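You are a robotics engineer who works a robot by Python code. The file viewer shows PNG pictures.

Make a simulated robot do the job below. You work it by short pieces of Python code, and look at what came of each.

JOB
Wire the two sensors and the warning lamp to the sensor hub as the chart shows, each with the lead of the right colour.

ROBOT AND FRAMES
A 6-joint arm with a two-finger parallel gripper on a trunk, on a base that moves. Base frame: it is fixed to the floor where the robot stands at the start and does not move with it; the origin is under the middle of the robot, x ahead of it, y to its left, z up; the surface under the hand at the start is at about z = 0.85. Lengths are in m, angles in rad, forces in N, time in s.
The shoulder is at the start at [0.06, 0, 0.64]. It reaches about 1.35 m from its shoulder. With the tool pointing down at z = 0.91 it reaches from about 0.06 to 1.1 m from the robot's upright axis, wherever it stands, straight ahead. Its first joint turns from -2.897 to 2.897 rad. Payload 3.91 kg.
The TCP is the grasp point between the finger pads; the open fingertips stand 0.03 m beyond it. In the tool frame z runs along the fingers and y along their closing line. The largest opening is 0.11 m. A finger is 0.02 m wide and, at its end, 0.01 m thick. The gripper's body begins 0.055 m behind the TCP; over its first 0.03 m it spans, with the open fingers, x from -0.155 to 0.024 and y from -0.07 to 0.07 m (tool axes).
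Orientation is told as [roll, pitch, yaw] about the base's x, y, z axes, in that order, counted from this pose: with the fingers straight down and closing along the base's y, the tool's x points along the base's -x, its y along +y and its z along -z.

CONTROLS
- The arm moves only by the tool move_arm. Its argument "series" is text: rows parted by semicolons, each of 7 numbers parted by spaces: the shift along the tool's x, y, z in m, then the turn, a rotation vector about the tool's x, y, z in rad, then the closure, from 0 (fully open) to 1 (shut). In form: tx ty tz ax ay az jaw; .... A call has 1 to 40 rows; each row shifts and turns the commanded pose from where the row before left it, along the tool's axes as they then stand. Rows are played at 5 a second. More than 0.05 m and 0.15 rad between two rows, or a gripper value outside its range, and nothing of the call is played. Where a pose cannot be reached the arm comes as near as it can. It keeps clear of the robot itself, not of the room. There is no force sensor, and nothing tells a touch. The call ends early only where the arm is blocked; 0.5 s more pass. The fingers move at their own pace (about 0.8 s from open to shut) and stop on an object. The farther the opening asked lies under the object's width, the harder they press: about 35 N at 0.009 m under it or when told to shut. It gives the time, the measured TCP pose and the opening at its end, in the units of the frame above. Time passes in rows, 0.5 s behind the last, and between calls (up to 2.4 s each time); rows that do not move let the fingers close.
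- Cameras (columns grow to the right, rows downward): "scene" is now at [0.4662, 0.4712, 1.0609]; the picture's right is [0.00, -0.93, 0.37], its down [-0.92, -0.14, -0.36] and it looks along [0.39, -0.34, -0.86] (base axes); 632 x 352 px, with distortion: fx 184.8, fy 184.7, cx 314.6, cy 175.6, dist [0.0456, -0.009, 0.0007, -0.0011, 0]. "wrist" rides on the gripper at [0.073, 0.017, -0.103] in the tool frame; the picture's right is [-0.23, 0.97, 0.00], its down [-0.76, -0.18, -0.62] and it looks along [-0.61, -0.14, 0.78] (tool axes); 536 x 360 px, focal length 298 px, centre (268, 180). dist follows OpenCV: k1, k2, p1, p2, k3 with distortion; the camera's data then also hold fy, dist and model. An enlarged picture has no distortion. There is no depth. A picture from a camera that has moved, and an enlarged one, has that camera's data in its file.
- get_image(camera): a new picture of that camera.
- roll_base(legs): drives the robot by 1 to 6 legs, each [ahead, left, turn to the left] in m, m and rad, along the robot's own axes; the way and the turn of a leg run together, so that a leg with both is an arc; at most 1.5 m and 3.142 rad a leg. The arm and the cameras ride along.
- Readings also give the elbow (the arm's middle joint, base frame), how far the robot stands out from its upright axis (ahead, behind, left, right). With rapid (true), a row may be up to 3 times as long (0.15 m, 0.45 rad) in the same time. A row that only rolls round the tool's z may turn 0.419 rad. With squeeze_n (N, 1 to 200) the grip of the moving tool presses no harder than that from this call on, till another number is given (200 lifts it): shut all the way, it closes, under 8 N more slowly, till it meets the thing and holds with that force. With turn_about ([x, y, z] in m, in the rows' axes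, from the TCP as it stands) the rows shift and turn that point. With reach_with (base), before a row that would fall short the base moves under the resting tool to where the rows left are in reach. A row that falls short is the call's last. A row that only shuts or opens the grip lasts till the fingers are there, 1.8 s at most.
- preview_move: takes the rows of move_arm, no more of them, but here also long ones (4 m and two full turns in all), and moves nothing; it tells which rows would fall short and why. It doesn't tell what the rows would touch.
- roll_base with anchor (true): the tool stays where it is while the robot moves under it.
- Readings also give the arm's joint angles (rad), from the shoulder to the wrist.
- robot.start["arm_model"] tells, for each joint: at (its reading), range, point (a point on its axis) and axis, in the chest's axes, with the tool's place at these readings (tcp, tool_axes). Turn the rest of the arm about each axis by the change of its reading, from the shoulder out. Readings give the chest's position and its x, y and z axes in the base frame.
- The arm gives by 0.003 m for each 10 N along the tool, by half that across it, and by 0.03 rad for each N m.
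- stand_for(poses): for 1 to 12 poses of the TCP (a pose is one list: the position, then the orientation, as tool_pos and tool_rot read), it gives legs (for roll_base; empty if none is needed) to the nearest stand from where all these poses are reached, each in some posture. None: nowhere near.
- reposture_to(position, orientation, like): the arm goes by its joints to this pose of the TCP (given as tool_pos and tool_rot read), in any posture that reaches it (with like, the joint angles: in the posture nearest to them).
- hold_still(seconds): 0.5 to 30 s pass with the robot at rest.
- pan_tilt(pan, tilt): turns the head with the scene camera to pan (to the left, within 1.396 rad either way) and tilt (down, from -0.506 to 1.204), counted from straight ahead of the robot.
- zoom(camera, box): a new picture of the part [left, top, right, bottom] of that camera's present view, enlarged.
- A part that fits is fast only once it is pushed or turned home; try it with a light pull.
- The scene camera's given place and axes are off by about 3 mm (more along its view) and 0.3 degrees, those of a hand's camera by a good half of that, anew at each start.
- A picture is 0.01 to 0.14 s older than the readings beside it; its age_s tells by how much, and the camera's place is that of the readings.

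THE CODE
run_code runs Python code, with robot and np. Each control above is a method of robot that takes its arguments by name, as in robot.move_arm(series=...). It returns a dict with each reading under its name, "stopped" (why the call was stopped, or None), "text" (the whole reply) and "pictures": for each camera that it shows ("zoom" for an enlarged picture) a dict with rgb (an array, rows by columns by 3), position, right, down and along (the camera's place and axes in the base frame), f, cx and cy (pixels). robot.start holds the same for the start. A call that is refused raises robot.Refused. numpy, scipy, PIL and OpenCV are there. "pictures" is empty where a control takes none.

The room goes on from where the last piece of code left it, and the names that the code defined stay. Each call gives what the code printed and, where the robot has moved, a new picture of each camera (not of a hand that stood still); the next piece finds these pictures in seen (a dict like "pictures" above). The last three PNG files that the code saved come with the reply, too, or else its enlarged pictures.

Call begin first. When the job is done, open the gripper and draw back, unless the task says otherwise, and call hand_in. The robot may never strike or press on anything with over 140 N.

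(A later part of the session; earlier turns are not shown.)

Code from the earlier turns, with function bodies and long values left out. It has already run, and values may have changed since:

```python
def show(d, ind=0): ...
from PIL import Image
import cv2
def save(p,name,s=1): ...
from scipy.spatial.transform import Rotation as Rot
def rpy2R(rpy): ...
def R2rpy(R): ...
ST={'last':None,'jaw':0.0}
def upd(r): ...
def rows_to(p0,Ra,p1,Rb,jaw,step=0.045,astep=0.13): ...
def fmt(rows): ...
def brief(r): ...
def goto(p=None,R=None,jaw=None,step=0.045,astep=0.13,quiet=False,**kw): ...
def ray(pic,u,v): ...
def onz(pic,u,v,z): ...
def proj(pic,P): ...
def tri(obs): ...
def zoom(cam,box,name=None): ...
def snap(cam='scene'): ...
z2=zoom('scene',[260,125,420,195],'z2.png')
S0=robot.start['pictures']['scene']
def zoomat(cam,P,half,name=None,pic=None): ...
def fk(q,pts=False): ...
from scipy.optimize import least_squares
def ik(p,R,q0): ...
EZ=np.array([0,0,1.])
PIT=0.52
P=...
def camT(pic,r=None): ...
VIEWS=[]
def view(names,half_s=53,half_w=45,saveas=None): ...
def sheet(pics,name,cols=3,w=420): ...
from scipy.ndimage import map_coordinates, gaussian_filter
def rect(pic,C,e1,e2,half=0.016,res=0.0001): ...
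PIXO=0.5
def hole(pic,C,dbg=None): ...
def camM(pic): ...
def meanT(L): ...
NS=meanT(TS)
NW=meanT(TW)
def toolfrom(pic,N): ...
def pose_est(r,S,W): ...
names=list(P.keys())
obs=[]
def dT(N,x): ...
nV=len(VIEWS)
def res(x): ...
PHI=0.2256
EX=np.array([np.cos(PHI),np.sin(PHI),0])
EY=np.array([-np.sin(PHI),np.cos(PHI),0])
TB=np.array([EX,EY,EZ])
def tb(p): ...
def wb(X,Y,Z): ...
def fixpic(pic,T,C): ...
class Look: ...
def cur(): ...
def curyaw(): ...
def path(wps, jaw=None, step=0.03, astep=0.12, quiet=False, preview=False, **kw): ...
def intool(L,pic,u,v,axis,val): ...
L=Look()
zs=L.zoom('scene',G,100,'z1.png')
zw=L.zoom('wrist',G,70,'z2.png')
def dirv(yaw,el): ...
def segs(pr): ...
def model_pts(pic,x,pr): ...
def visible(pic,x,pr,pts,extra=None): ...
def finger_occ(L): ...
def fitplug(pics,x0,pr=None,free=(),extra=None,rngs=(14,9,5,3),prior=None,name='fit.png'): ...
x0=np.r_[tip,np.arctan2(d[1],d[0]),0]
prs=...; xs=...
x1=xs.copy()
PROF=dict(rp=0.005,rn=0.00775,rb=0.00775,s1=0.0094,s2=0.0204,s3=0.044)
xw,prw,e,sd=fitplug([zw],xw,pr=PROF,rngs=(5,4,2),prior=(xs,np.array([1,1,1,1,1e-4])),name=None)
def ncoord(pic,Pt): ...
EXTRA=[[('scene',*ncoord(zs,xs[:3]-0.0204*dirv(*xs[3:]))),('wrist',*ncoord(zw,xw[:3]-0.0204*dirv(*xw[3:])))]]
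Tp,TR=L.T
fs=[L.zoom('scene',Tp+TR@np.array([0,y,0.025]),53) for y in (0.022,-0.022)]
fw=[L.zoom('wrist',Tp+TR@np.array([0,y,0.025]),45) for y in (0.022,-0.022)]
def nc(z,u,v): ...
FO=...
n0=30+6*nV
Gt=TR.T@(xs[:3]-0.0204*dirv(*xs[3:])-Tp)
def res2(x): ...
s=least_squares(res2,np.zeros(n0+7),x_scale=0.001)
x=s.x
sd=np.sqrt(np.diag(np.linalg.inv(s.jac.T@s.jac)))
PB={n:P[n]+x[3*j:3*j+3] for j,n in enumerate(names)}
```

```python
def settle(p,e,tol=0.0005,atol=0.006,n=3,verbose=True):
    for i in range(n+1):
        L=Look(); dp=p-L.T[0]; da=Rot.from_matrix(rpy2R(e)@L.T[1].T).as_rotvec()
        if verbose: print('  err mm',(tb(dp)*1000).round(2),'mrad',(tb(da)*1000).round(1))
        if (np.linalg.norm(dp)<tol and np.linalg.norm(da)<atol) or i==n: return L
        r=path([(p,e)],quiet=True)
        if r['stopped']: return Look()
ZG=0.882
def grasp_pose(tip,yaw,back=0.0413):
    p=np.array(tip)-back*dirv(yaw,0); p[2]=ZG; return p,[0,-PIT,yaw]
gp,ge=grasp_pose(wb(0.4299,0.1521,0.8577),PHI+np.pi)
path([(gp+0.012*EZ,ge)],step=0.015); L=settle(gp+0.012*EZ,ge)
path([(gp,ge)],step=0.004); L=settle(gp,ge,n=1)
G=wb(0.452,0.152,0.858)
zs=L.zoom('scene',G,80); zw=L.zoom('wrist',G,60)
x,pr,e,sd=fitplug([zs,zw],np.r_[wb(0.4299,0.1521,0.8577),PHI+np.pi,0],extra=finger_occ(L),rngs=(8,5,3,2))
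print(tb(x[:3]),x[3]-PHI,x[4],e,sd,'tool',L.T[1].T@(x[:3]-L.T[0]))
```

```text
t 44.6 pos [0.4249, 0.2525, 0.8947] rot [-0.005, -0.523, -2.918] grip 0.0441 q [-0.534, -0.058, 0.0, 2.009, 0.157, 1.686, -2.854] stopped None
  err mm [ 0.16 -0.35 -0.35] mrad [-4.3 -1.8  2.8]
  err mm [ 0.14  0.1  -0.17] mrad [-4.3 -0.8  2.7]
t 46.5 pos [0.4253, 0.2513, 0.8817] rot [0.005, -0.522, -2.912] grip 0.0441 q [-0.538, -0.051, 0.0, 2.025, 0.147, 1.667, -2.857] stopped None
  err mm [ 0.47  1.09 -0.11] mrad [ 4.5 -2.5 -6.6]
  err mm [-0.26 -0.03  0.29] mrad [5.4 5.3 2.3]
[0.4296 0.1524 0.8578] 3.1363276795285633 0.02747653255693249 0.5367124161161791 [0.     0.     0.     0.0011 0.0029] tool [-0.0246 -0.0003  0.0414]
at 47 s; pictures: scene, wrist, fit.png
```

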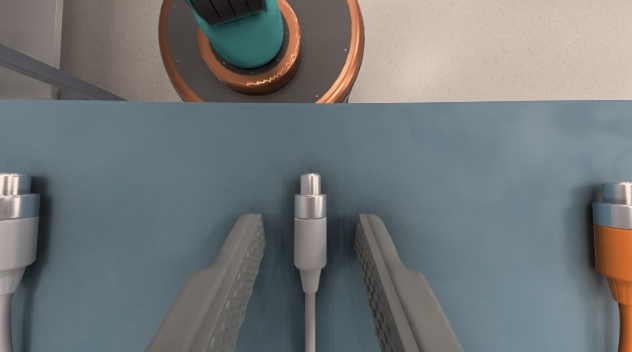

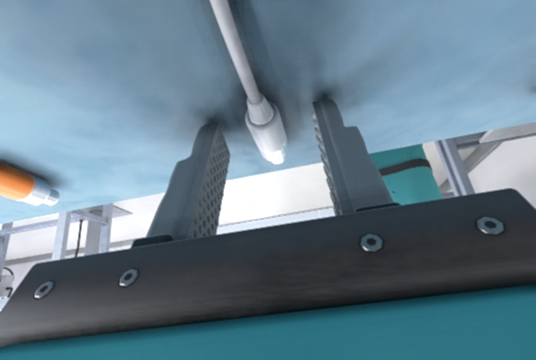

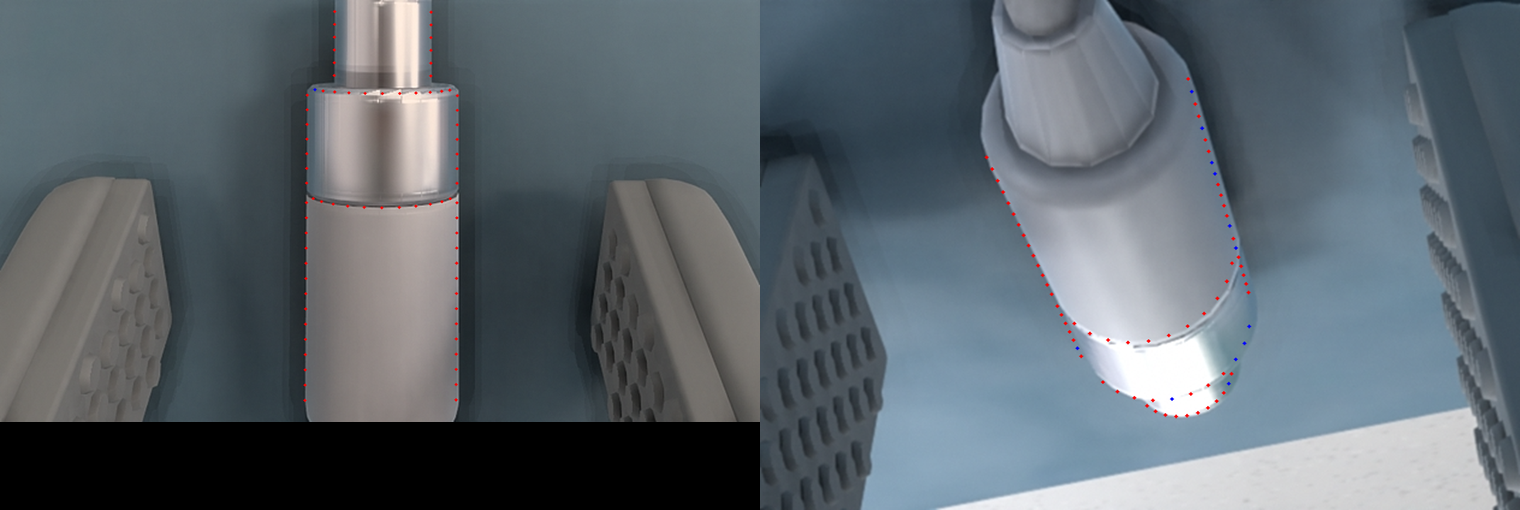

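```python
def totool(L,x):
    t=L.T[1].T@(x[:3]-L.T[0]); d=L.T[1].T@dirv(x[3],x[4]); return t,d
def fromtool(T,t,d):
    w=T[1]@d; return np.r_[T[0]+T[1]@t,np.arctan2(w[1],w[0]),np.arcsin(w[2])]
def desc(t,d): return 'tip(tool mm) %s  el %.1f yaw %.1f mrad'%((t*1000).round(2),1000*(np.arctan2(-d[0],d[2])-(np.pi/2-PIT)),1000*np.arcsin(d[1]))
T0=np.array([-0.0246,0,0.0414]); D0=np.array([-np.cos(PIT),0,np.sin(PIT)])
def inhand(L,t=T0,d=D0,name='fit.png',rngs=(14,9,5,3,2)):
    x0=fromtool(L.T,t,d); c=x0[:3]-0.018*dirv(*x0[3:])
    zs=L.zoom('scene',c,88); zw=L.zoom('wrist',c-0.008*dirv(*x0[3:]),55); oc=finger_occ(L)
    xs,_,es,sds=fitplug([zs],x0,extra=oc,rngs=rngs,name='fs.png',prior=(x0,np.array([.01,.01,.01,.3,.3])))
    xw,_,ew,sdw=fitplug([zw],xs,extra=oc,rngs=rngs[1:],name='fw.png',prior=(xs,np.array([.001,.001,.001,.1,.1])))
    print('scene',desc(*totool(L,xs)),'e %.2f'%es,(sds*1000).round(2)); print('wrist',desc(*totool(L,xw)),'e %.2f'%ew,(sdw*1000).round(2))
    a,b=Image.open('fs.png'),Image.open('fw.png'); sheet([np.array(a),np.array(b)],name,cols=2,w=700)
    import os; os.remove('fs.png'); os.remove('fw.png')
    return totool(L,xs),totool(L,xw)
ref=inhand(L,name='f0.png'); print(R2rpy(L.T[1]),L.T[0])
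def jaw(j,**kw):
    ST['jaw']=j; r=upd(robot.move_arm(series='0 0 0 0 0 0 %.4f'%j,**kw)); brief(r); return r
jaw(0.8); jaw(1.0)
path([(gp+0.04*EZ,ge)],step=0.012)
L=Look(); hs,hw=inhand(L,name='f1.png')
```

```text
scene tip(tool mm) [-24.7   -0.29  41.19]  el -11.0 yaw 2.7 mrad e 0.04 [0.05 0.03 0.18 1.2  8.38]
wrist tip(tool mm) [-23.74   0.42  40.14]  el 10.3 yaw 3.1 mrad e 0.26 [0.26 0.05 0.13 1.26 2.86]
[ 0.0062 -0.5146 -2.9214] [0.4255 0.2537 0.8817]
t 47.8 pos [0.4266, 0.2529, 0.8833] rot [0.0, -0.518, -2.918] grip 0.0222 q [-0.536, -0.051, 0.0, 2.025, 0.154, 1.66, -2.854] stopped None
t 48.6 pos [0.4267, 0.2531, 0.8831] rot [0.0, -0.518, -2.918] grip 0.0138 q [-0.536, -0.051, 0.0, 2.025, 0.154, 1.66, -2.854] stopped None
t 49.9 pos [0.425, 0.2558, 0.9205] rot [0.0, -0.519, -2.918] grip 0.0138 q [-0.539, -0.072, 0.0, 1.972, 0.155, 1.733, -2.838] stopped None
scene tip(tool mm) [-23.85  -0.13  43.76]  el 96.4 yaw 38.5 mrad e 0.49 [ 0.08  0.06  0.37  6.3  20.7 ]
wrist tip(tool mm) [-23.91  -1.63  43.45]  el 81.2 yaw -4.0 mrad e 0.17 [0.73 0.26 0.38 6.43 8.91]
at 50 s; pictures: scene, wrist, f0.png, f1.png
```

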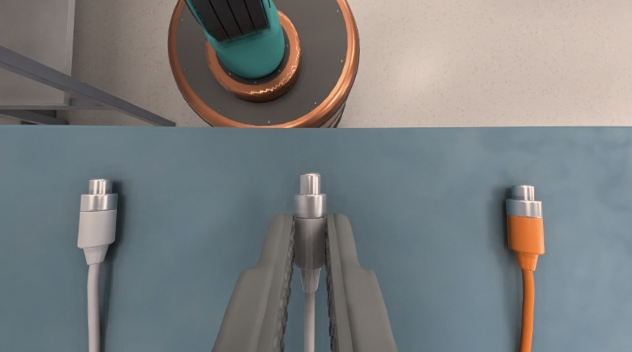

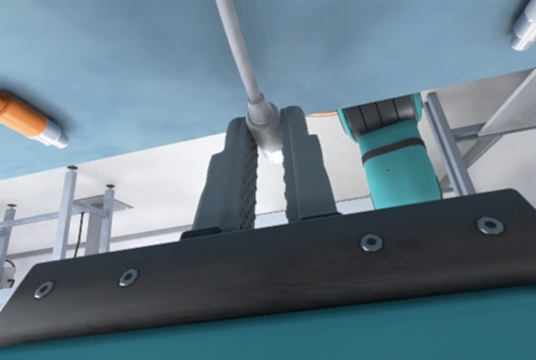

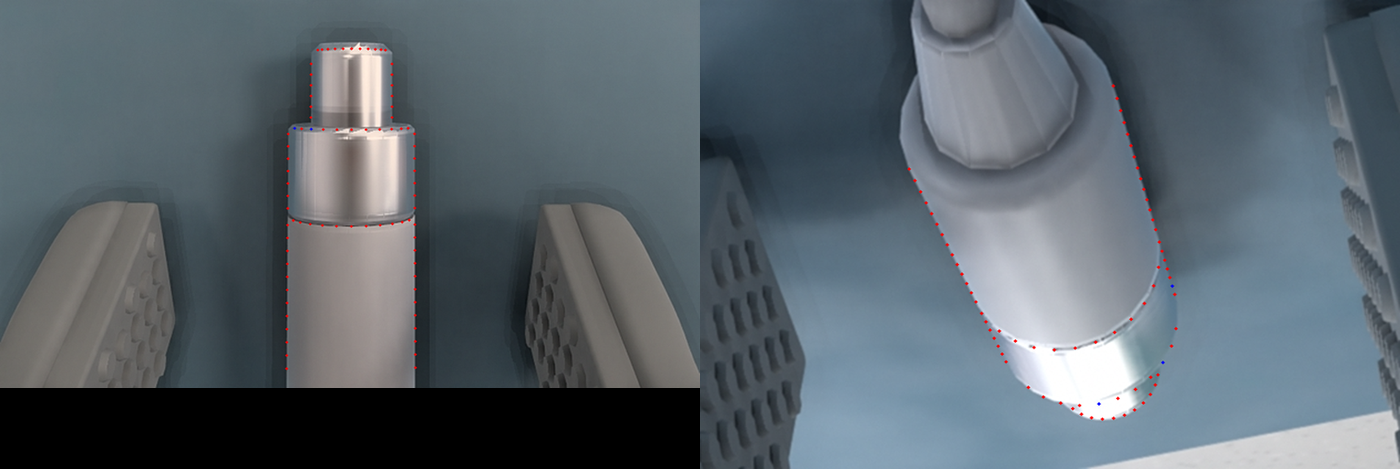

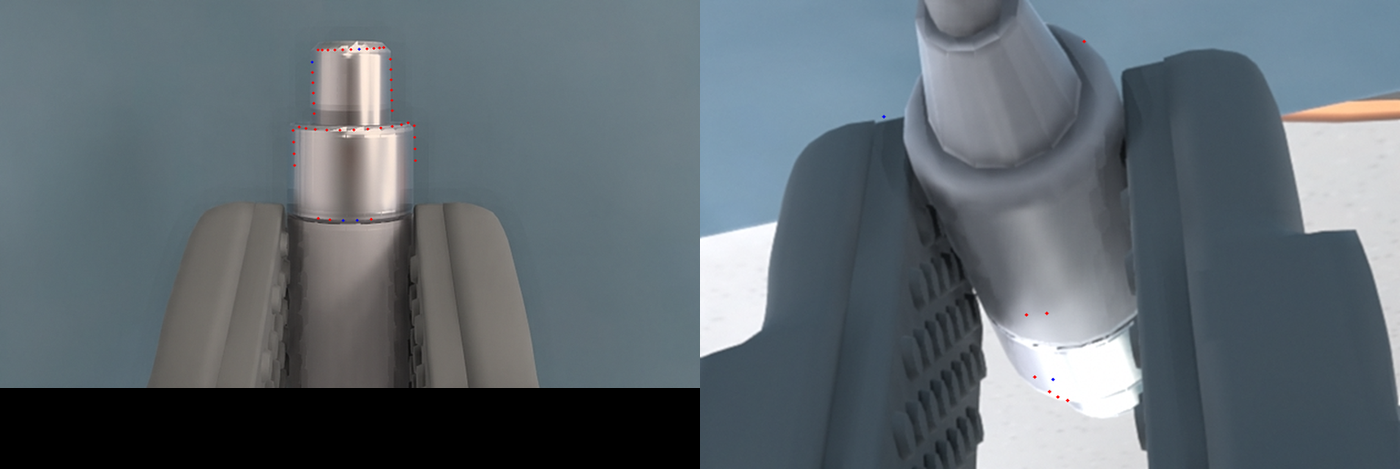

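```python
PROF.update(s4=0.0548,r4=0.0036,s5=0.0445,r5=0.0055)
def model_pts(pic,x,pr):
    tip=x[:3]; d=dirv(x[3],x[4]); o=np.array(pic['position'])
    w=(o-tip)-d*((o-tip)@d); D=np.linalg.norm(w); e1=w/D; e2=np.cross(d,e1)
    behind=(o-tip)@d<-0.07
    pts=[];tan=[];lab=[]
    for k,(a,b,r) in enumerate(segs(pr)):
        c=r/D; s_=np.sqrt(1-c*c)
        for sg in (-1,1):
            for s in np.linspace(a+0.0012,b-0.001,(8,9,14)[k]):
                pts.append(tip-d*s+r*(c*e1+sg*s_*e2)); tan.append(d*sg); lab.append(k)
    arcs=[(pr['s2'],pr['rb']-0.0001,1.1)]
    if behind: arcs+=[(pr['s1']+0.0002,pr['rn']-0.0002,1.0),(pr['s4'],pr['r4'],1.5),(pr['s5'],pr['r5'],1.4)]
    for k,(s,r,am) in enumerate(arcs):
        for a in np.linspace(-am,am,13):
            pts.append(tip-d*s+r*(np.cos(a)*e1+np.sin(a)*e2)); tan.append(-np.sin(a)*e1+np.cos(a)*e2); lab.append(3+k)
    return np.array(pts),np.array(tan),np.array(lab)
def finger_occ(L):
    g=L.r['grip_width']
    def f(Q):
        q=(Q-L.T[0])@L.T[1]
        return (np.abs(q[...,0])<0.0115)&(q[...,2]<0.0315)&(np.abs(q[...,1])>g/2-0.0008)&(np.abs(q[...,1])<g/2+0.02)
    return f
def fitplug(pics,x0,pr=None,free=(),extra=None,rngs=(14,9,5,3),prior=None,name='fit.png',outer=True,ret=None):
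    pr=dict(pr or PROF); x=np.array(x0,float)
    IM=[gaussian_filter(np.asarray(p['rgb']).astype(float),(1,1,0)) for p in pics]
    for rg in rngs:
        M=[]
        for p,im in zip(pics,IM):
            pts,tan,lab=model_pts(p,x,pr); vis=visible(p,x,pr,pts,extra)
            uv=proj(p,pts); t=proj(p,pts+tan*1e-4)-uv; t/=np.linalg.norm(t,axis=1)[:,None]; n=np.c_[-t[:,1],t[:,0]]
            dd=dirv(x[3],x[4]); ax=proj(p,x[:3]+np.outer((pts-x[:3])@dd,dd)); n*=np.sign(((uv-ax)*n).sum(1)+1e-9)[:,None]
            ds=np.arange(-rg,rg+.01,0.25); pv=0
            for o_ in (-3,-1.5,0,1.5,3):
                S=uv[:,None]+(t*o_)[:,None]+n[:,None]*ds[None,:,None]-PIXO
                pv=pv+np.stack([map_coordinates(im[...,c],[S[...,1],S[...,0]],order=1,mode='nearest') for c in range(3)],2)/5
            g=gaussian_filter(np.linalg.norm(np.gradient(pv,axis=1),axis=2),(0,1.5)); gi=(g*np.exp(-0.5*(ds/rg)**2)).argmax(1)
            if outer:
                for i in np.where(lab<3)[0]:
                    pk=np.where((g[i,1:-1]>=g[i,:-2])&(g[i,1:-1]>g[i,2:])&(g[i,1:-1]>max(0.7,0.15*g[i].max())))[0]
                    if len(pk): gi[i]=pk[-1]+1
            ok=vis&(g.max(1)>0.7)&(gi>0)&(gi<len(ds)-1)
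            M.append((uv+n*ds[gi][:,None],n,ok,lab))
        def f(y):
            pr2=dict(pr); pr2.update(zip(free,y[5:])); out=[]
            for p,(m,n,ok,lab) in zip(pics,M):
                uv=proj(p,model_pts(p,y[:5],pr2)[0]); out.append(((uv-m)*n).sum(1)[ok])
            if prior is not None: out.append((y[:5]-prior[0])/prior[1])
            return np.concatenate(out)
        s=least_squares(f,np.r_[x,[pr[k] for k in free]],loss='soft_l1',f_scale=0.8,x_scale=[1e-3]*3+[.03]*2+[1e-3]*len(free))
        x=s.x[:5]; pr.update(zip(free,s.x[5:]))
    out=[]
    for p,(m,n,ok,lab) in zip(pics,M):
        d=cv2.resize(np.asarray(p['rgb']).astype(np.uint8),None,fx=2,fy=2,interpolation=cv2.INTER_CUBIC)
        pts=model_pts(p,x,pr)[0]; vis=visible(p,x,pr,pts,extra)
        for u,o_,vv in zip(proj(p,pts),ok,vis):
            if vv: cv2.circle(d,(int((u[0]*2-.5)*16),int((u[1]*2-.5)*16)),32,(255,0,0) if o_ else (0,0,255),-1,cv2.LINE_AA,4)
        out.append(d)
    if ret is not None: ret+=out
    if name: sheet(out,name,cols=min(2,len(out)),w=760)
    try: sd=np.sqrt(np.diag(np.linalg.inv(s.jac.T@s.jac)))*0.7
    except: sd=np.zeros(5)
    return x,pr,np.median(np.abs(s.fun)),sd
def handpics(L):
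    return L.zoom('scene',L.T[0]+L.T[1]@(T0-0.012*D0),70), L.zoom('wrist',L.T[0]+L.T[1]@(T0-0.03*D0),60)
zs,zw=handpics(L); oc=finger_occ(L); O=[]
x0=fromtool(L.T,*ref[0])
xs,_,es,sds=fitplug([zs],x0,extra=oc,rngs=(10,6,4),name=None,ret=O,prior=(x0,np.array([.002,.002,.002,.02,.02])))
print(desc(*totool(L,xs)),es,sds*1000)
x0=fromtool(L.T,ref[1][0],D0)
xw,pr,ew,sdw=fitplug([zw],x0,extra=oc,free=('s4','r4','s5','r5'),rngs=(14,10,6,4),name=None,ret=O,prior=(x0,np.array([.0001,.0001,.0001,.001,.001])))
print(desc(*totool(L,xw)),ew,pr); sheet(O,'f1.png',cols=2,w=760)
```

```text
tip(tool mm) [-21.09  -0.39  45.74]  el -27.2 yaw 3.6 mrad 0.496896837140692 [ 0.1287  0.0723  0.4368  5.0758 18.5534]
tip(tool mm) [-23.64   0.69  40.31]  el 0.1 yaw -0.3 mrad 0.5115177822643137 {'rp': 0.005, 'rn': 0.00775, 'rb': 0.00775, 's1': 0.0094, 's2': 0.0204, 's3': 0.044, 's4': np.float64(0.05553528532049079), 'r4': np.float64(0.003331638993951201), 's5': np.float64(0.042907702629289494), 'r5': np.float64(0.005058606110561193)}
at 50 s; pictures: f1.png
```

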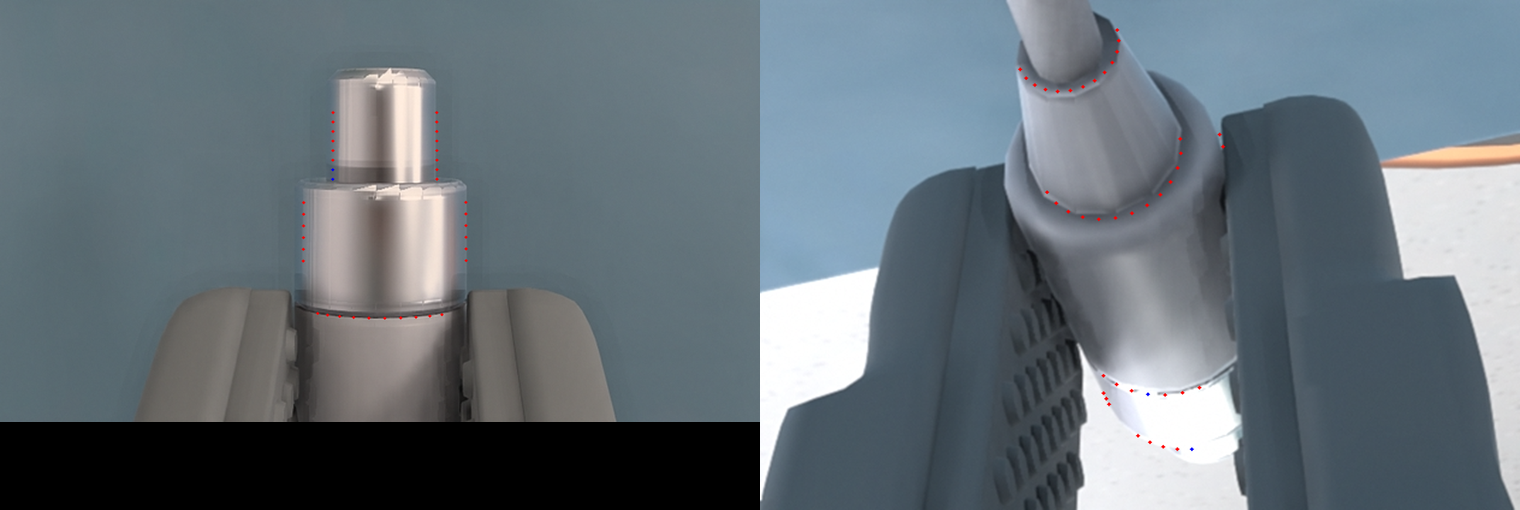

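```python
PROF.update(s4=0.0555,r4=0.00333,s5=0.0429,r5=0.00506)
TREF=np.array([-0.0247,0.0,0.0412]); 
def dtool(el): return np.array([-np.cos(PIT-el),0,np.sin(PIT-el)])
REF=dict(zs=zs,zw=zw,T=L.T,t=TREF,d=dtool(0.0))
def planeview(z,T,t,d,kind):
    # virtual picture of the held plug, fixed in the tool frame
    if kind=='s': C=T[0]+T[1]@(T0-0.014*D0); half=0.022
    else: C=T[0]+T[1]@(T0-0.032*D0); half=0.018
    n=C-z['position']; n/=np.linalg.norm(n); e1=-T[1][:,1]-n*(n@-T[1][:,1]); e1/=np.linalg.norm(e1); e2=np.cross(n,e1)
    return rect(z,C,e1,e2,half,half/250)[0].clip(0,255).astype(np.uint8)
def arcs_fit(L,zs,zw,t,d,bias=None,rngs=(14,8,4)):
    x=fromtool(L.T,t,d); oc=finger_occ(L); out=[]
    def par(y): 
        dd=dtool(y[2]); return TREF-0.031*D0+y[0]*D0+y[1]*np.cross([0,1,0],D0)*-1+0.031*dd,dd
    y=np.zeros(3); IM=[gaussian_filter(np.asarray(p['rgb']).astype(float),(1,1,0)) for p in (zs,zw)]
    for rg in rngs:
        x=fromtool(L.T,*par(y)); M=[]
        for k,(p,im) in enumerate(zip((zs,zw),IM)):
            pts,tan,lab=model_pts(p,x,PROF); vis=visible(p,x,PROF,pts,oc)&((lab==3)|(lab>=5))
            uv=proj(p,pts); tt=proj(p,pts+tan*1e-4)-uv; tt/=np.linalg.norm(tt,axis=1)[:,None]; n=np.c_[-tt[:,1],tt[:,0]]
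            ds=np.arange(-rg,rg+.01,0.25); pv=0
            for o_ in (-3,-1.5,0,1.5,3):
                S=uv[:,None]+(tt*o_)[:,None]+n[:,None]*ds[None,:,None]-PIXO
                pv=pv+np.stack([map_coordinates(im[...,c],[S[...,1],S[...,0]],order=1,mode='nearest') for c in range(3)],2)/5
            g=gaussian_filter(np.linalg.norm(np.gradient(pv,axis=1),axis=2),(0,8)); gi=(g*np.exp(-0.5*(ds/(1.5*rg))**2)).argmax(1)
            M.append((uv+n*ds[gi][:,None],n,vis&(gi>0)&(gi<len(ds)-1),lab))
        def f(y):
            x=fromtool(L.T,*par(y))
            return np.concatenate([((proj(p,model_pts(p,x,PROF)[0])-m)*n).sum(1)[ok] for p,(m,n,ok,lab) in zip((zs,zw),M)]+[y/np.array([.003,.003,.1])])
        s=least_squares(f,y,loss='soft_l1',f_scale=1.5,x_scale=[1e-3,1e-3,.03]); y=s.x
    x=fromtool(L.T,*par(y))
    for p,(m,n,ok,lab) in zip((zs,zw),M):
        dd=np.asarray(p['rgb']).astype(np.uint8).copy(); pts=model_pts(p,x,PROF)[0]
        for u,vv in zip(proj(p,pts),visible(p,x,PROF,pts,oc)):
            if vv: cv2.circle(dd,(int((u[0]-.5)*16),int((u[1]-.5)*16)),20,(255,0,0),-1,cv2.LINE_AA,4)
        out.append(dd)
    yb=y-(bias if bias is not None else 0)
    return yb,par(yb),out
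BIAS,_,O=arcs_fit(L,zs,zw,TREF,D0); print('bias',BIAS*1000)
def inhand(L,name='hand.png'):
    zs,zw=handpics(L); y,(t,d),O=arcs_fit(L,zs,zw,TREF,D0,BIAS)
    print('axial, up (mm), pitch up (mrad):',(y*1000).round(2),'tip',t*1000); sheet(O,name,cols=2,w=632); return t,d
print(np.cross([0,1,0],D0)*-1)
E=lambda yaw:[0,-PIT,PHI+yaw]
r=path([(wb(0.53,0.18,0.93),E(np.pi/2)),(wb(0.63,0.15,0.93),E(0.1))],astep=0.1)
L=Look(); save(L.S,'s1.png')
r=path([(wb(0.71,0.03,0.93),E(-0.3)),(wb(0.715,-0.15,0.93),E(-0.3)),(wb(0.715,-0.307,0.925),E(0))],step=0.02)
L=Look(); t,d=inhand(L)
```

```text
bias [ 0.3958 -0.7777 11.056 ]
[-0.4969  0.     -0.8678]
t 56.5 pos [0.5787, 0.2869, 0.9291] rot [-0.004, -0.52, 0.332] grip 0.0138 q [-0.541, -0.152, 0.0, 2.033, -0.157, 0.756, 0.297] stopped None
t 62.1 pos [0.7649, -0.1417, 0.9232] rot [0.006, -0.517, 0.216] grip 0.0138 q [0.265, 0.072, 0.0, 1.81, 0.326, 0.82, -0.654] stopped None
axial, up (mm), pitch up (mrad): [ -0.71   0.12 -26.16] tip [-23.7259   0.      41.4423]
at 62 s; pictures: scene, wrist, s1.png, hand.png
```

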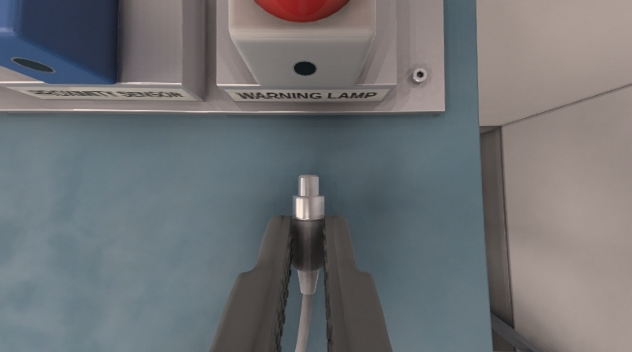

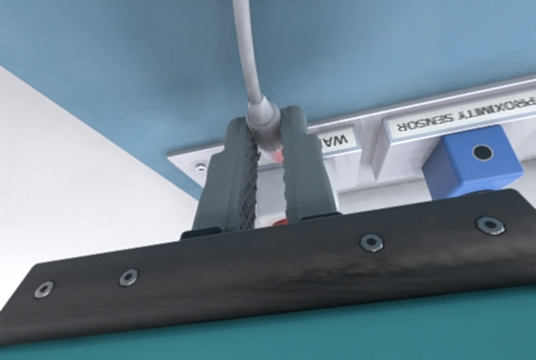

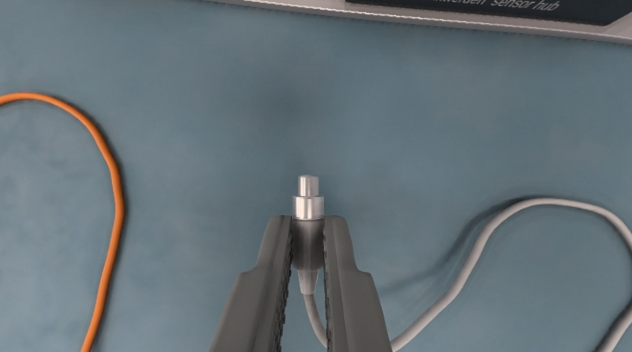

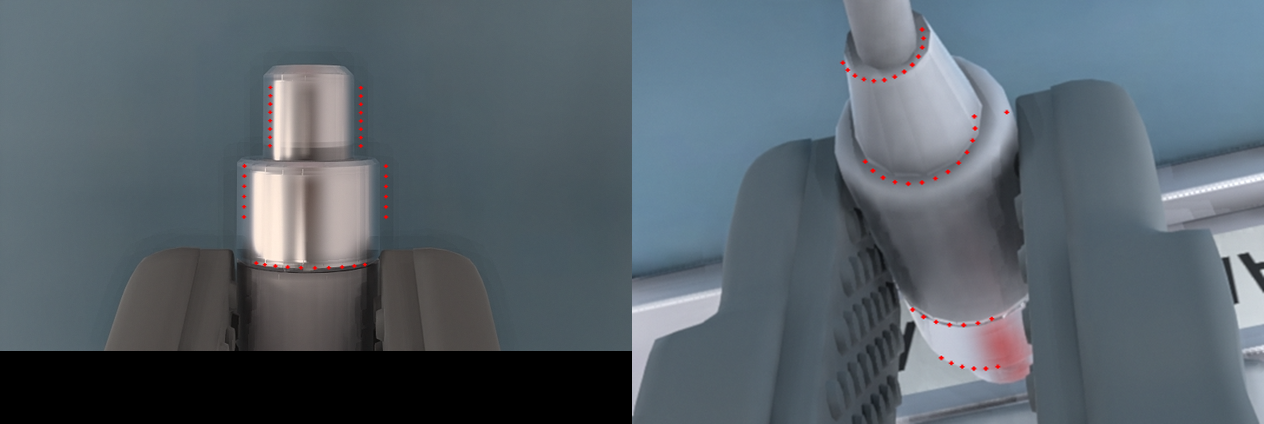

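```python
print(L.r['text'])
S=snap('scene');W=snap('wrist')
for pic,N in ((S,NS),(W,NW)):
    t_,R_=camT(pic); print((t_-N[0])*1000,Rot.from_matrix(N[1].T@R_).as_rotvec()*1000)
print(zs['cx'],zs['cy'],zs['f']); zs2,zw2=handpics(L); print(zs2['cx'],zs2['cy'],zs2['f'])
print([v['r']['head pan, tilt'] for v in VIEWS])
```

```text
clock: 62.1
tool_pos: [0.7649, -0.1417, 0.9232]
tool_rot: [0.006, -0.517, 0.216]
grip_width: 0.0138
joint angles: [0.265, 0.072, 0.0, 1.81, 0.326, 0.82, -0.654]
elbow: [0.1455, -0.0216, 1.2267]
joints allow a turn about the tool's z of: [3.665, -2.269]
robot x, y, heading: [0.0009, -0.0012, -0.0]
stands out: [0.826, 0.305, 0.305, 0.305]
chest position: [0.063, -0.0011, 0.6394]
chest axes: [[1.0, 0.0001, -0.0034], [-0.0001, 1.0, 0.0007], [0.0034, -0.0007, 1.0]]
head pan, tilt: [-0.002, 0.468]
[ 0.0711  0.0009 -0.5862] [ 0.0704  0.7353 -1.346 ]
[-0.3638 -0.4442 -0.8823] [ 0.4026  1.4549 -0.2619]
336.3 69.1 836.7
336.3 69.1 836.7
[[-0.002, 0.468], [-0.002, 0.468], [-0.002, 0.468], [-0.002, 0.468], [-0.002, 0.468], [-0.002, 0.468], [-0.002, 0.468], [-0.002, 0.468], [-0.002, 0.468], [-0.002, 0.468], [-0.002, 0.468], [-0.002, 0.468]]
at 62 s; pictures: 183_zoom.png, 184_zoom.png
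```

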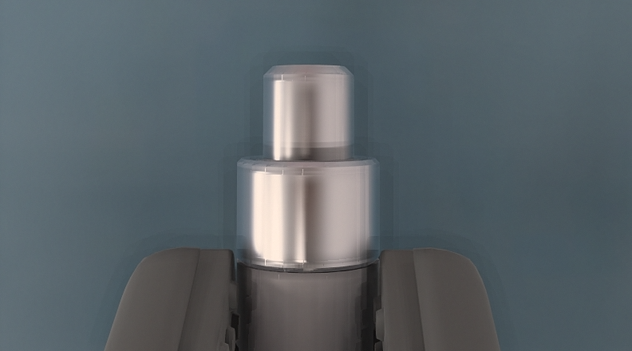

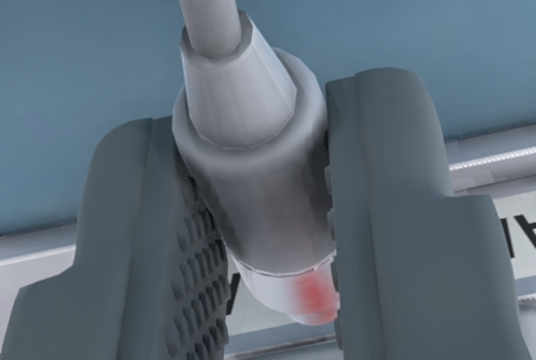

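```python
def fmask(im):
    im=np.asarray(im).astype(np.float32); return gaussian_filter((im[...,2]-im[...,0])/(im.sum(2)+30),0.7)
ref_im=fmask(VIEWS[1]['S']['rgb'])
for i,v in enumerate(VIEWS):
    im=fmask(v['S']['rgb']); o=[]
    for (a,b,c,d_) in ((110,205,210,300),(405,205,505,300)):
        sc=cv2.matchTemplate(im[b-6:d_+6,a-6:c+6],ref_im[b:d_,a:c],cv2.TM_CCOEFF_NORMED); y_,x_=np.unravel_index(sc.argmax(),sc.shape)
        def sub(m,z,p): return 0.5*(m-p)/(m-2*z+p)
        try: o+=[x_-6+sub(*sc[y_,x_-1:x_+2]),y_-6+sub(*sc[y_-1:y_+2,x_]),sc.max()]
        except: o+=[9,9,0]
    print(i,v['r']['tool_rot'],np.round(o,2))
```

```text
0 [0.003, -0.522, 0.221] [ 9.    9.    0.   -0.91 -0.74  0.98]
1 [-0.003, -0.519, 0.225] [-0.02 -0.    1.    0.   -0.    1.  ]
2 [0.002, -0.52, 0.226] [ 0.11  0.14  0.98  0.13 -0.    0.99]
3 [0.0, -0.52, 0.226] [ 0.29  0.24  0.97 -0.22 -0.36  0.39]
4 [0.003, -0.75, 0.224] [-0.06  0.11  0.98  0.09  0.    0.99]
5 [-0.005, -0.605, -0.262] [0.91 0.12 0.99 2.19 0.1  0.88]
6 [0.002, -0.605, 0.718] [ 0.18 -0.72  0.94 -0.84 -1.    0.99]
7 [0.348, -0.544, 0.23] [9.   9.   0.   1.02 0.85 0.97]
8 [-0.347, -0.557, 0.227] [ 0.67 -0.3   0.9  -1.07 -1.26  0.98]
9 [-0.003, -0.297, 0.228] [ 9.    9.    0.   -0.07 -0.    0.99]
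10 [0.004, -0.598, 0.225] [ 9.    9.    0.   -3.26 -3.04  0.94]
11 [-0.003, -0.522, 0.221] [-0.19 -0.16  0.98  0.13 -0.06  0.99]
at 62 s; pictures: none, as the robot has not moved
```

```python
Tpi=REF['T']; Tnow=L.T
FO2=[(Tpi,0,1,*nc(REF['zs'],242,242)),(Tpi,0,-1,*nc(REF['zs'],392.5,241.3)),(Tnow,0,1,*nc(zs2,233,250.7)),(Tnow,0,-1,*nc(zs2,383.3,249.8))]
for v in (VIEWS[1],VIEWS[11]):
    for k,sg,u,w in [(0,1,187.5,216.5),(1,1,198,246),(0,-1,427,216.5),(1,-1,418,246)]:
        dd=camM(v['S']).T@ray(v['S'],u,w)[1]; FO2.append((v['T'],k+2,sg,dd[0]/dd[2],dd[1]/dd[2]))
def campose(T,c,x):
    C=dT(NS,x[18:24]) if c=='scene' else dT(NW,x[24:30])
    p=T[0]+T[1]@C[0]; R=T[1]@C[1]
    if c=='scene': p=p+x[-6:-3]; R=Rot.from_rotvec(x[-3:]).as_matrix()@R
    return p,R
P0={n:P[n].copy() for n in names}
def res3(x):
    PP=np.array([P0[n] for n in names])+x[:18].reshape(6,3)
    T=[dT(v['T'],x[30+6*i:36+6*i]) for i,v in enumerate(VIEWS)]; out=[]
    def ob(Tt,c,Pw,a,b,sg):
        p,R=campose(Tt,c,x); q=R.T@(Pw-p); out.extend([(q[0]/q[2]-a)/sg,(q[1]/q[2]-b)/sg])
    for i,j,c,a,b in obs: ob(T[i],c,PP[j],a,b,0.0003)
    out+=list(x[18:21]/0.003)+list(x[21:24]/0.005)+list(x[24:27]/0.002)+list(x[27:30]/0.003)+list(x[-6:-3]/0.003)+list(x[-3:]/0.005)
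    out+=list((x[30:n0].reshape(-1,6)/np.array([.0004]*3+[.001]*3)).ravel())
    for c,a,b in EXTRA[0]: ob((Tp,TR),c,Tp+TR@(Gt+x[n0:n0+3]),a,b,0.0007)
    def F(k,sg,half): return np.array([[-0.009,0.009][k]+x[n0+3+k],sg*(half+0.001+x[n0+5]),0.029+x[n0+6]])
    for c,k,sg,a,b in FO: ob((Tp,TR),c,Tp+TR@F(k,sg,0.02205),a,b,0.002)
    for Tt,k,sg,a,b in FO2:
        ob(Tt,'scene',Tt[0]+Tt[1]@F(k%2,sg,0.0069 if k<2 else 0.055),a,b,0.0012 if k<2 else 0.005)
    out.append((x[n0+3]+x[n0+4])/0.0005)
    return np.array(out)
s=least_squares(res3,np.zeros(n0+13),x_scale=0.001); x=s.x
print('cost',s.cost,np.std(s.fun[:2*len(obs)]),s.fun[-43:].round(1))
sd=np.sqrt(np.diag(np.linalg.inv(s.jac.T@s.jac)))
print('scene',x[18:24]*1000,sd[18:24]*1000);print('world',x[-6:]*1000,sd[-6:]*1000);print('wrist',x[24:30]*1000,sd[24:30]*1000); print(x[n0:-6]*1000)
print((x[30:n0].reshape(-1,6)*1000).std(0))
PB={n:P0[n]+x[3*j:3*j+3] for j,n in enumerate(names)}
for j,n in enumerate(names): print(n,tb(PB[n]),sd[3*j:3*j+3]*1000)
print('plug',tb(Tp+TR@(Gt+x[n0:n0+3]))); XCAL=x.copy()
```

```text
cost 21.100289938325364 0.35111459900712044 [-0.  -0.  -0.   0.   0.4 -0.3  0.   0.1  1.1 -0.2  1.5  0.2 -0.2  0.3
 -0.2  0.  -0.6 -0.3 -0.4 -0.4 -1.   0.8 -0.2 -0.7 -0.5  0.6  0.3 -0.4
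  0.8 -0.3  0.5  0.2 -0.5 -0.   0.3 -0.4  0.8 -0.3  0.5  0.2 -0.5 -0.
 -0.1]
scene [ 0.985  -2.3361 -2.272   0.5926  0.077  -5.2067] [0.3204 0.1849 0.6483 1.5062 1.8239 1.6689]
world [ 0.5031 -0.3649  0.4383  0.1465 -0.262  -0.6814] [0.1449 0.1053 0.1801 0.924  1.3968 1.1217]
wrist [-1.2539 -1.3398  2.12   -1.026  -1.2442 -1.0535] [0.3843 0.2462 0.7223 1.4489 1.3962 1.777 ]
[ 0.5662 -0.5935 -0.5482 -0.4982  0.4297 -0.0171  0.057 ]
[0.2269 0.1608 0.2648 0.2473 0.1497 0.2153]
p1 [0.8089 0.1116 0.9005] [0.3991 0.2637 0.5788]
p2 [0.8089 0.0655 0.9005] [0.3967 0.239  0.5718]
p3 [0.8089 0.0195 0.9005] [0.4082 0.2528 0.577 ]
light [0.8089 0.3121 0.9012] [0.5481 0.4544 0.7117]
prox [ 0.8089 -0.1781  0.9004] [0.5499 0.4561 0.7135]
lamp [ 0.8088 -0.3075  0.9006] [0.5512 0.457  0.714 ]
plug [0.4508 0.1522 0.8582]
at 62 s; pictures: none, as the robot has not moved
```

```python
P.update(PB); CS='scene';CW='wrist'
def fixpic(pic,T,c):
    q=dict(pic); p,R=campose(T,c,XCAL); q['position']=p; q['right'],q['down'],q['along']=R[:,0],R[:,1],R[:,2]
    return q
class Lk: pass
Lr=Lk(); Lr.T=REF['T']; Lr.r={'grip_width':0.0138}
rs,rw=fixpic(REF['zs'],Lr.T,'scene'),fixpic(REF['zw'],Lr.T,'wrist')
y,td,O=arcs_fit(Lr,rs,rw,TREF,D0); print('ref',y*1000,td[0]*1000)
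L=Look(); zs,zw=handpics(L); y,td,O2=arcs_fit(L,zs,zw,TREF,D0); print('now',y*1000,td[0]*1000)
sheet(O+O2,'hand.png',cols=2,w=632)
def ins_pose(name,gap,t,d,dy=0,dz=0):
    el=np.pi/2-PIT-np.arctan2(-d[0],d[2]); e=[0,-PIT-el,PHI]
    R=rpy2R(e); return P[name]-gap*EX+dy*EY+dz*EZ-R@t,e
print(R2rpy(rpy2R([0,-PIT+0.02,PHI])), rpy2R(ins_pose('lamp',0.03,TREF,dtool(0.03))[1])@dtool(0.03), dtool(0.03), rpy2R([0,-PIT,PHI])@dtool(0.03))
```

```text
ref [-0.1261 -0.0602  5.2282] [-24.6408   0.      41.0487]
now [ -0.1638  -0.3761 -22.764 ] [-24.0134   0.      42.0533]
[-0.     -0.5     0.2256] [ 0.9747  0.2237 -0.    ] [-0.8823  0.      0.4706] [0.9742 0.2236 0.03  ]
at 62 s; pictures: hand.png
```

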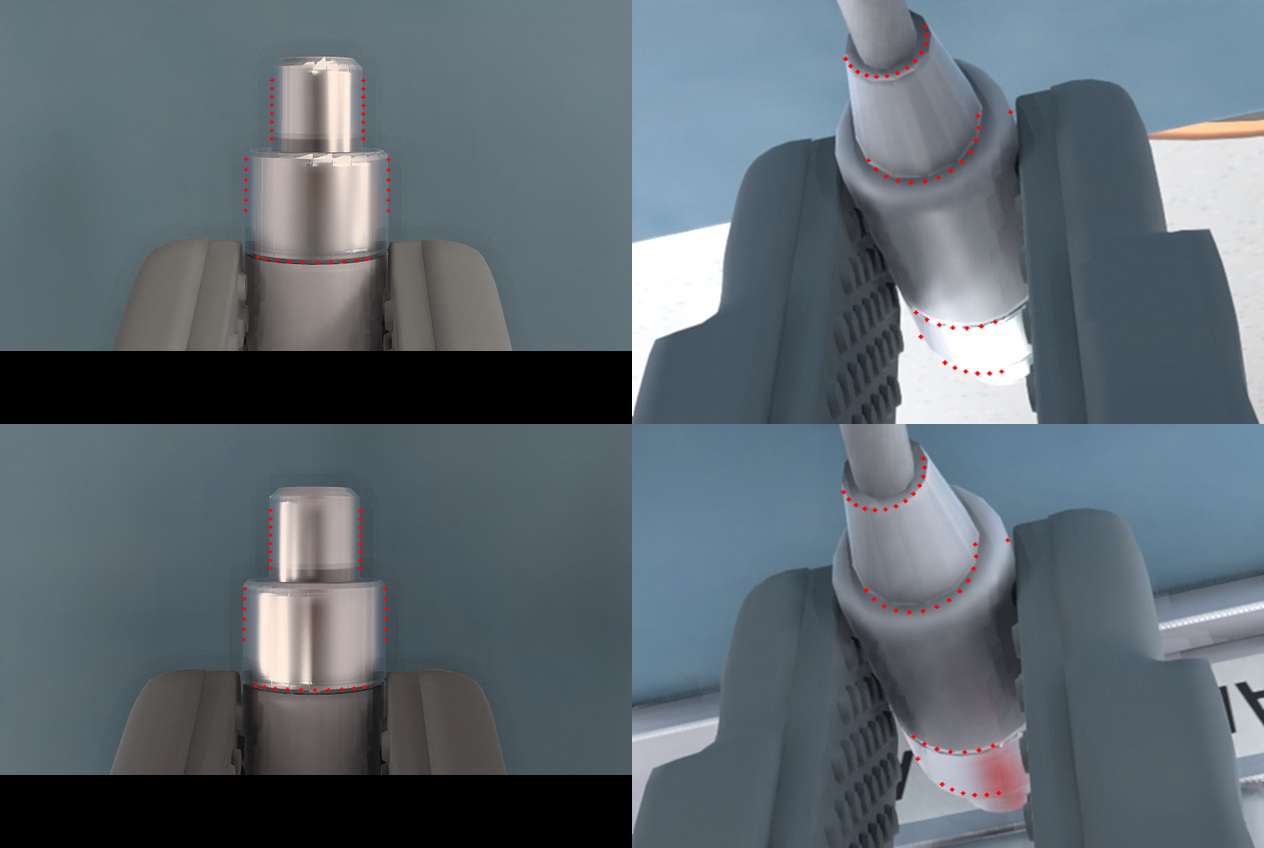

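```python
rr={'scene':[],'wrist':[]}
for i,v in enumerate(VIEWS):
    T=dT(v['T'],XCAL[30+6*i:36+6*i])
    for k,z in v['z'].items():
        Pc,rad,res_=hole(fixpic(z,T,k[1]),P[k[0]]); rr[k[1]].append(rad)
print({k:(np.median(v)*1000,np.std(v)*1000) for k,v in rr.items()})
RH=np.median(rr['scene'])
def hole3(L,name,dbg=None):
    z=L.zoom('scene',P[name],60); Pc,rad,res_=hole(z,P[name],dbg); o=z['position']
    Q=o+(Pc-o)*RH/rad
    print('hole on plane',(tb(Pc-P[name])*1000).round(2),'r %.3f res %.3f'%(rad*1000,res_*1000),'by size',(tb(Q-P[name])*1000).round(2))
    return Q,z
def held(ax,up,el):
    dd=dtool(el); return TREF-0.031*D0+ax*D0+up*np.array([-np.sin(PIT),0,-np.cos(PIT)])+0.031*dd,dd
t,d=held(-0.0001,-0.0002,-0.015)
p,e=ins_pose('lamp',0.025,t,d); path([(p,e)],step=0.01); L=settle(p,e,n=2)
dbg=[]; Q,z=hole3(L,'lamp',dbg); print('tip-hole',(tb(L.T[0]+L.T[1]@t-Q)*1000).round(2))
z2_=L.zoom('scene',P['lamp']-0.015*EX,110); sheet([z2_,dbg[0]],'z1.png',cols=2,w=632)
```

```text
{'scene': (np.float64(5.503020304103034), np.float64(0.008106817562999013)), 'wrist': (np.float64(5.4683131271307195), np.float64(0.018298761465969232))}
t 63.0 pos [0.7931, -0.1344, 0.9249] rot [0.0, -0.536, 0.23] grip 0.0138 q [0.244, 0.106, 0.0, 1.772, 0.328, 0.801, -0.648] stopped None
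  err mm [-0.66  0.69  0.51] mrad [ 1.1  0.5 -3. ]
  err mm [ 0.15 -0.66  0.08] mrad [ 3.2  2.6 -2.1]
  err mm [-0.64 -0.91  0.19] mrad [-6.4  1.9 -0.8]
hole on plane [ 0.   -0.11  2.67] r 5.378 res 0.037 by size [ 0.71 -0.06  0.58]
tip-hole [-25.03   1.16  -0.7 ]
at 65 s; pictures: scene, wrist, z1.png
```

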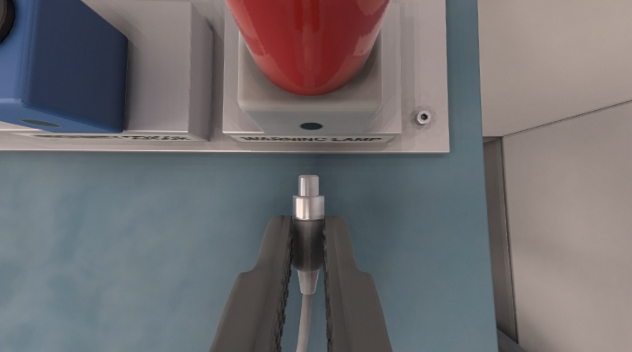

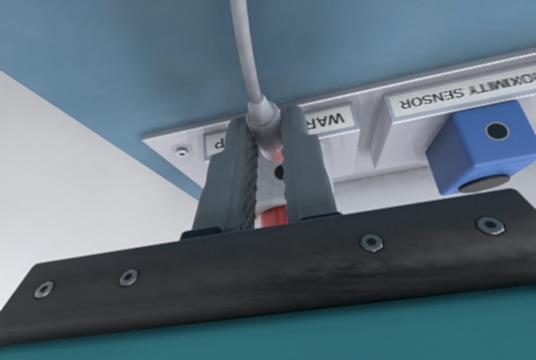

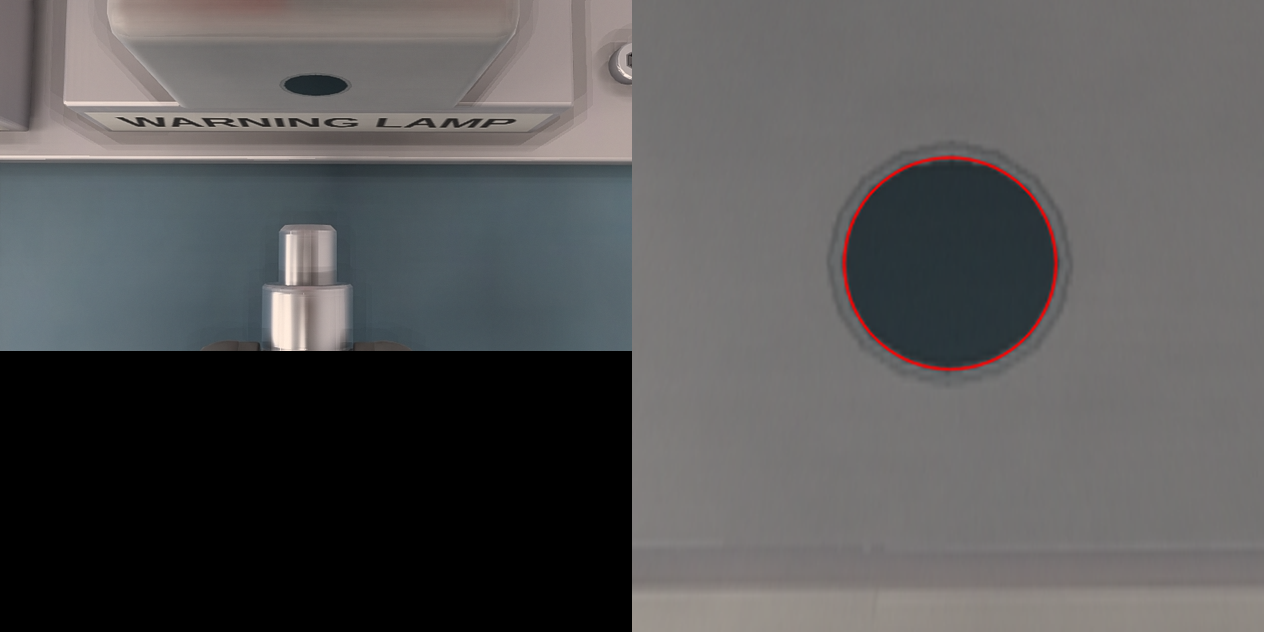

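```python
z1s=dict(position=S0['position'],right=S0['right'],down=S0['down'],along=S0['along'],f=511.7,cx=-29.7,cy=472.0)
c,e_=tri([(z1s,531,183),(z2,562,133)]); print('dome centre',tb(c),e_, 'camera',tb(L.S['position']))
def shift(dw,n=1,jaw=None,**kw):
    p,R=cur(); v=R.T@np.array(dw)/n; j=ST['jaw'] if jaw is None else jaw
    r=upd(robot.move_arm(series=fmt([[*v,0,0,0,j]]*n),**kw))
    if r['stopped']: print('STOPPED',r['stopped'])
    return r
def tiperr(L,t,Q): return tb(L.T[0]+L.T[1]@t-Q)
def creep(L,t,Q,gaps,gain=0.8):
    for g in gaps:
        e=tiperr(L,t,Q); dw=TB.T@np.array([-g-e[0],-gain*e[1],-gain*e[2]])
        shift(dw,n=max(2,int(np.linalg.norm(dw)/0.003))); L=Look()
        print('gap',g,'tip-hole mm',(tiperr(L,t,Q)*1000).round(2),'rpy',R2rpy(L.T[1]))
    return L
QL=P['lamp']+0.0002*EZ+0.0003*EX
L=creep(L,t,QL,[0.018])
Q,z=hole3(L,'lamp'); print('seen tip-hole',(tiperr(L,t,Q)*1000).round(2))
L=creep(L,t,QL,[0.012,0.007,0.003])
zs,zw=handpics(L); z3=L.zoom('scene',P['lamp']-0.005*EX,90); sheet([z3,zw],'z1.png',cols=2,w=632)
```

```text
dome centre [ 0.8347 -0.304   0.9505] [0.0016781376585956473, 0.001678137658595615] camera [ 0.7782 -0.3099  0.9929]
gap 0.018 tip-hole mm [-18.98   0.98  -0.85] rpy [ 0.0077 -0.5365  0.2232]
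hole on plane [0.   0.12 0.49] r 5.476 res 0.049 by size [0.12 0.13 0.04]
seen tip-hole [-18.8    0.85  -0.69]
gap 0.012 tip-hole mm [-11.81  -0.67   0.58] rpy [ 0.0074 -0.536   0.2228]
gap 0.007 tip-hole mm [-7.05  0.3  -0.33] rpy [ 0.0069 -0.5357  0.2228]
gap 0.003 tip-hole mm [-3.1   0.47 -0.29] rpy [ 0.0073 -0.5364  0.2222]
at 69 s; pictures: scene, wrist, z1.png
```

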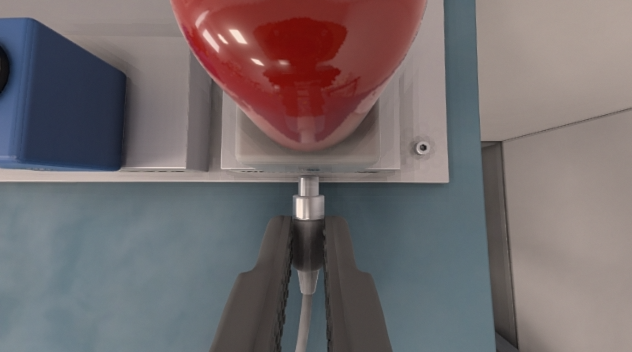

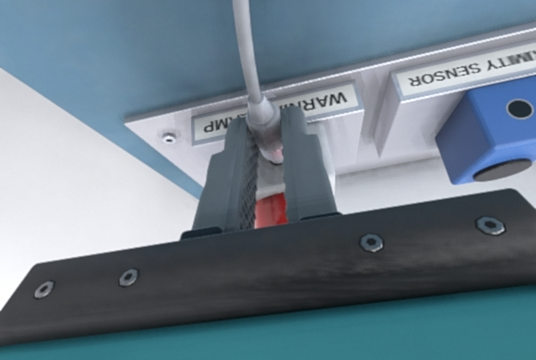

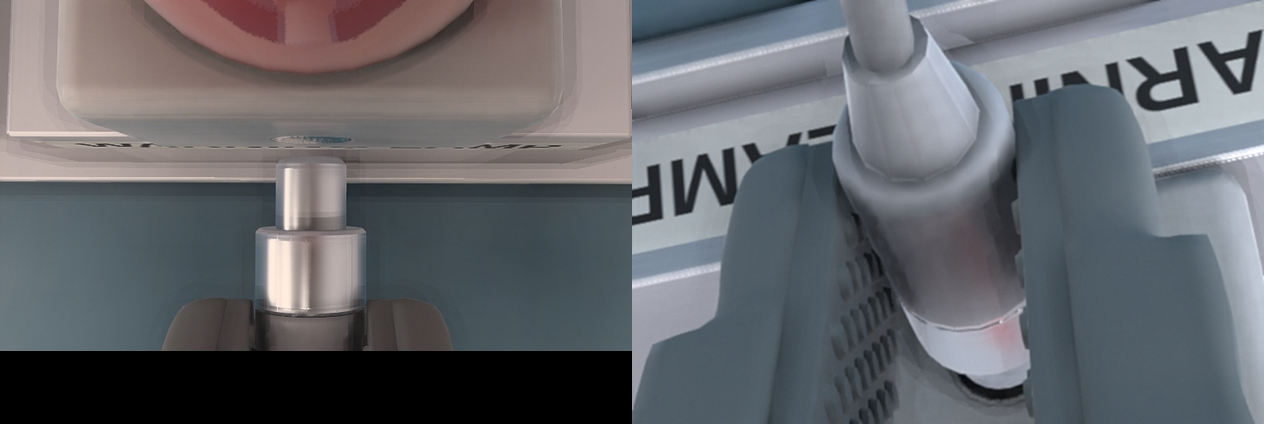

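```python
def push(L,t,Q,steps,corr=(0,0)):
    x0=tiperr(L,t,Q)[0]; cum=0; pics=[]
    for i,s_ in enumerate(steps):
        dw=s_*EX+((corr[0]*EY+corr[1]*EZ) if i==0 else 0); r=shift(dw,n=max(2,int(abs(s_)/0.0015))); cum+=s_
        L=Look(); e=tiperr(L,t,Q); lag=x0+cum-e[0]
        print('cmd %.1f'%((x0+cum)*1000),'tip',(e*1000).round(2),'lag %.2f'%(lag*1000),'rpy',R2rpy(L.T[1]),r['grip_width'])
        if abs(lag)>0.0028 or r['stopped']: break
    return L
def closeup(L,Q,name='z1.png'):
    zs,zw=handpics(L); z3=L.zoom('scene',Q-0.008*EX,80); sheet([z3,zw],name,cols=2,w=632)
L=push(L,t,QL,[0.004,0.003,0.003,0.003],corr=(-0.0002,0.0002)); closeup(L,QL)
```

```text
cmd 0.9 tip [0.35 0.2  0.38] lag 0.55 rpy [ 0.0073 -0.5364  0.2228] 0.0138
cmd 3.9 tip [ 3.2  -0.5   0.04] lag 0.71 rpy [ 0.0082 -0.5344  0.2231] 0.0138
cmd 6.9 tip [4.23 0.55 0.17] lag 2.67 rpy [ 0.0082 -0.5308  0.2233] 0.0138
cmd 9.9 tip [ 8.04 -0.13  0.57] lag 1.86 rpy [ 0.0098 -0.5285  0.2253] 0.0138
at 72 s; pictures: scene, wrist, z1.png
```

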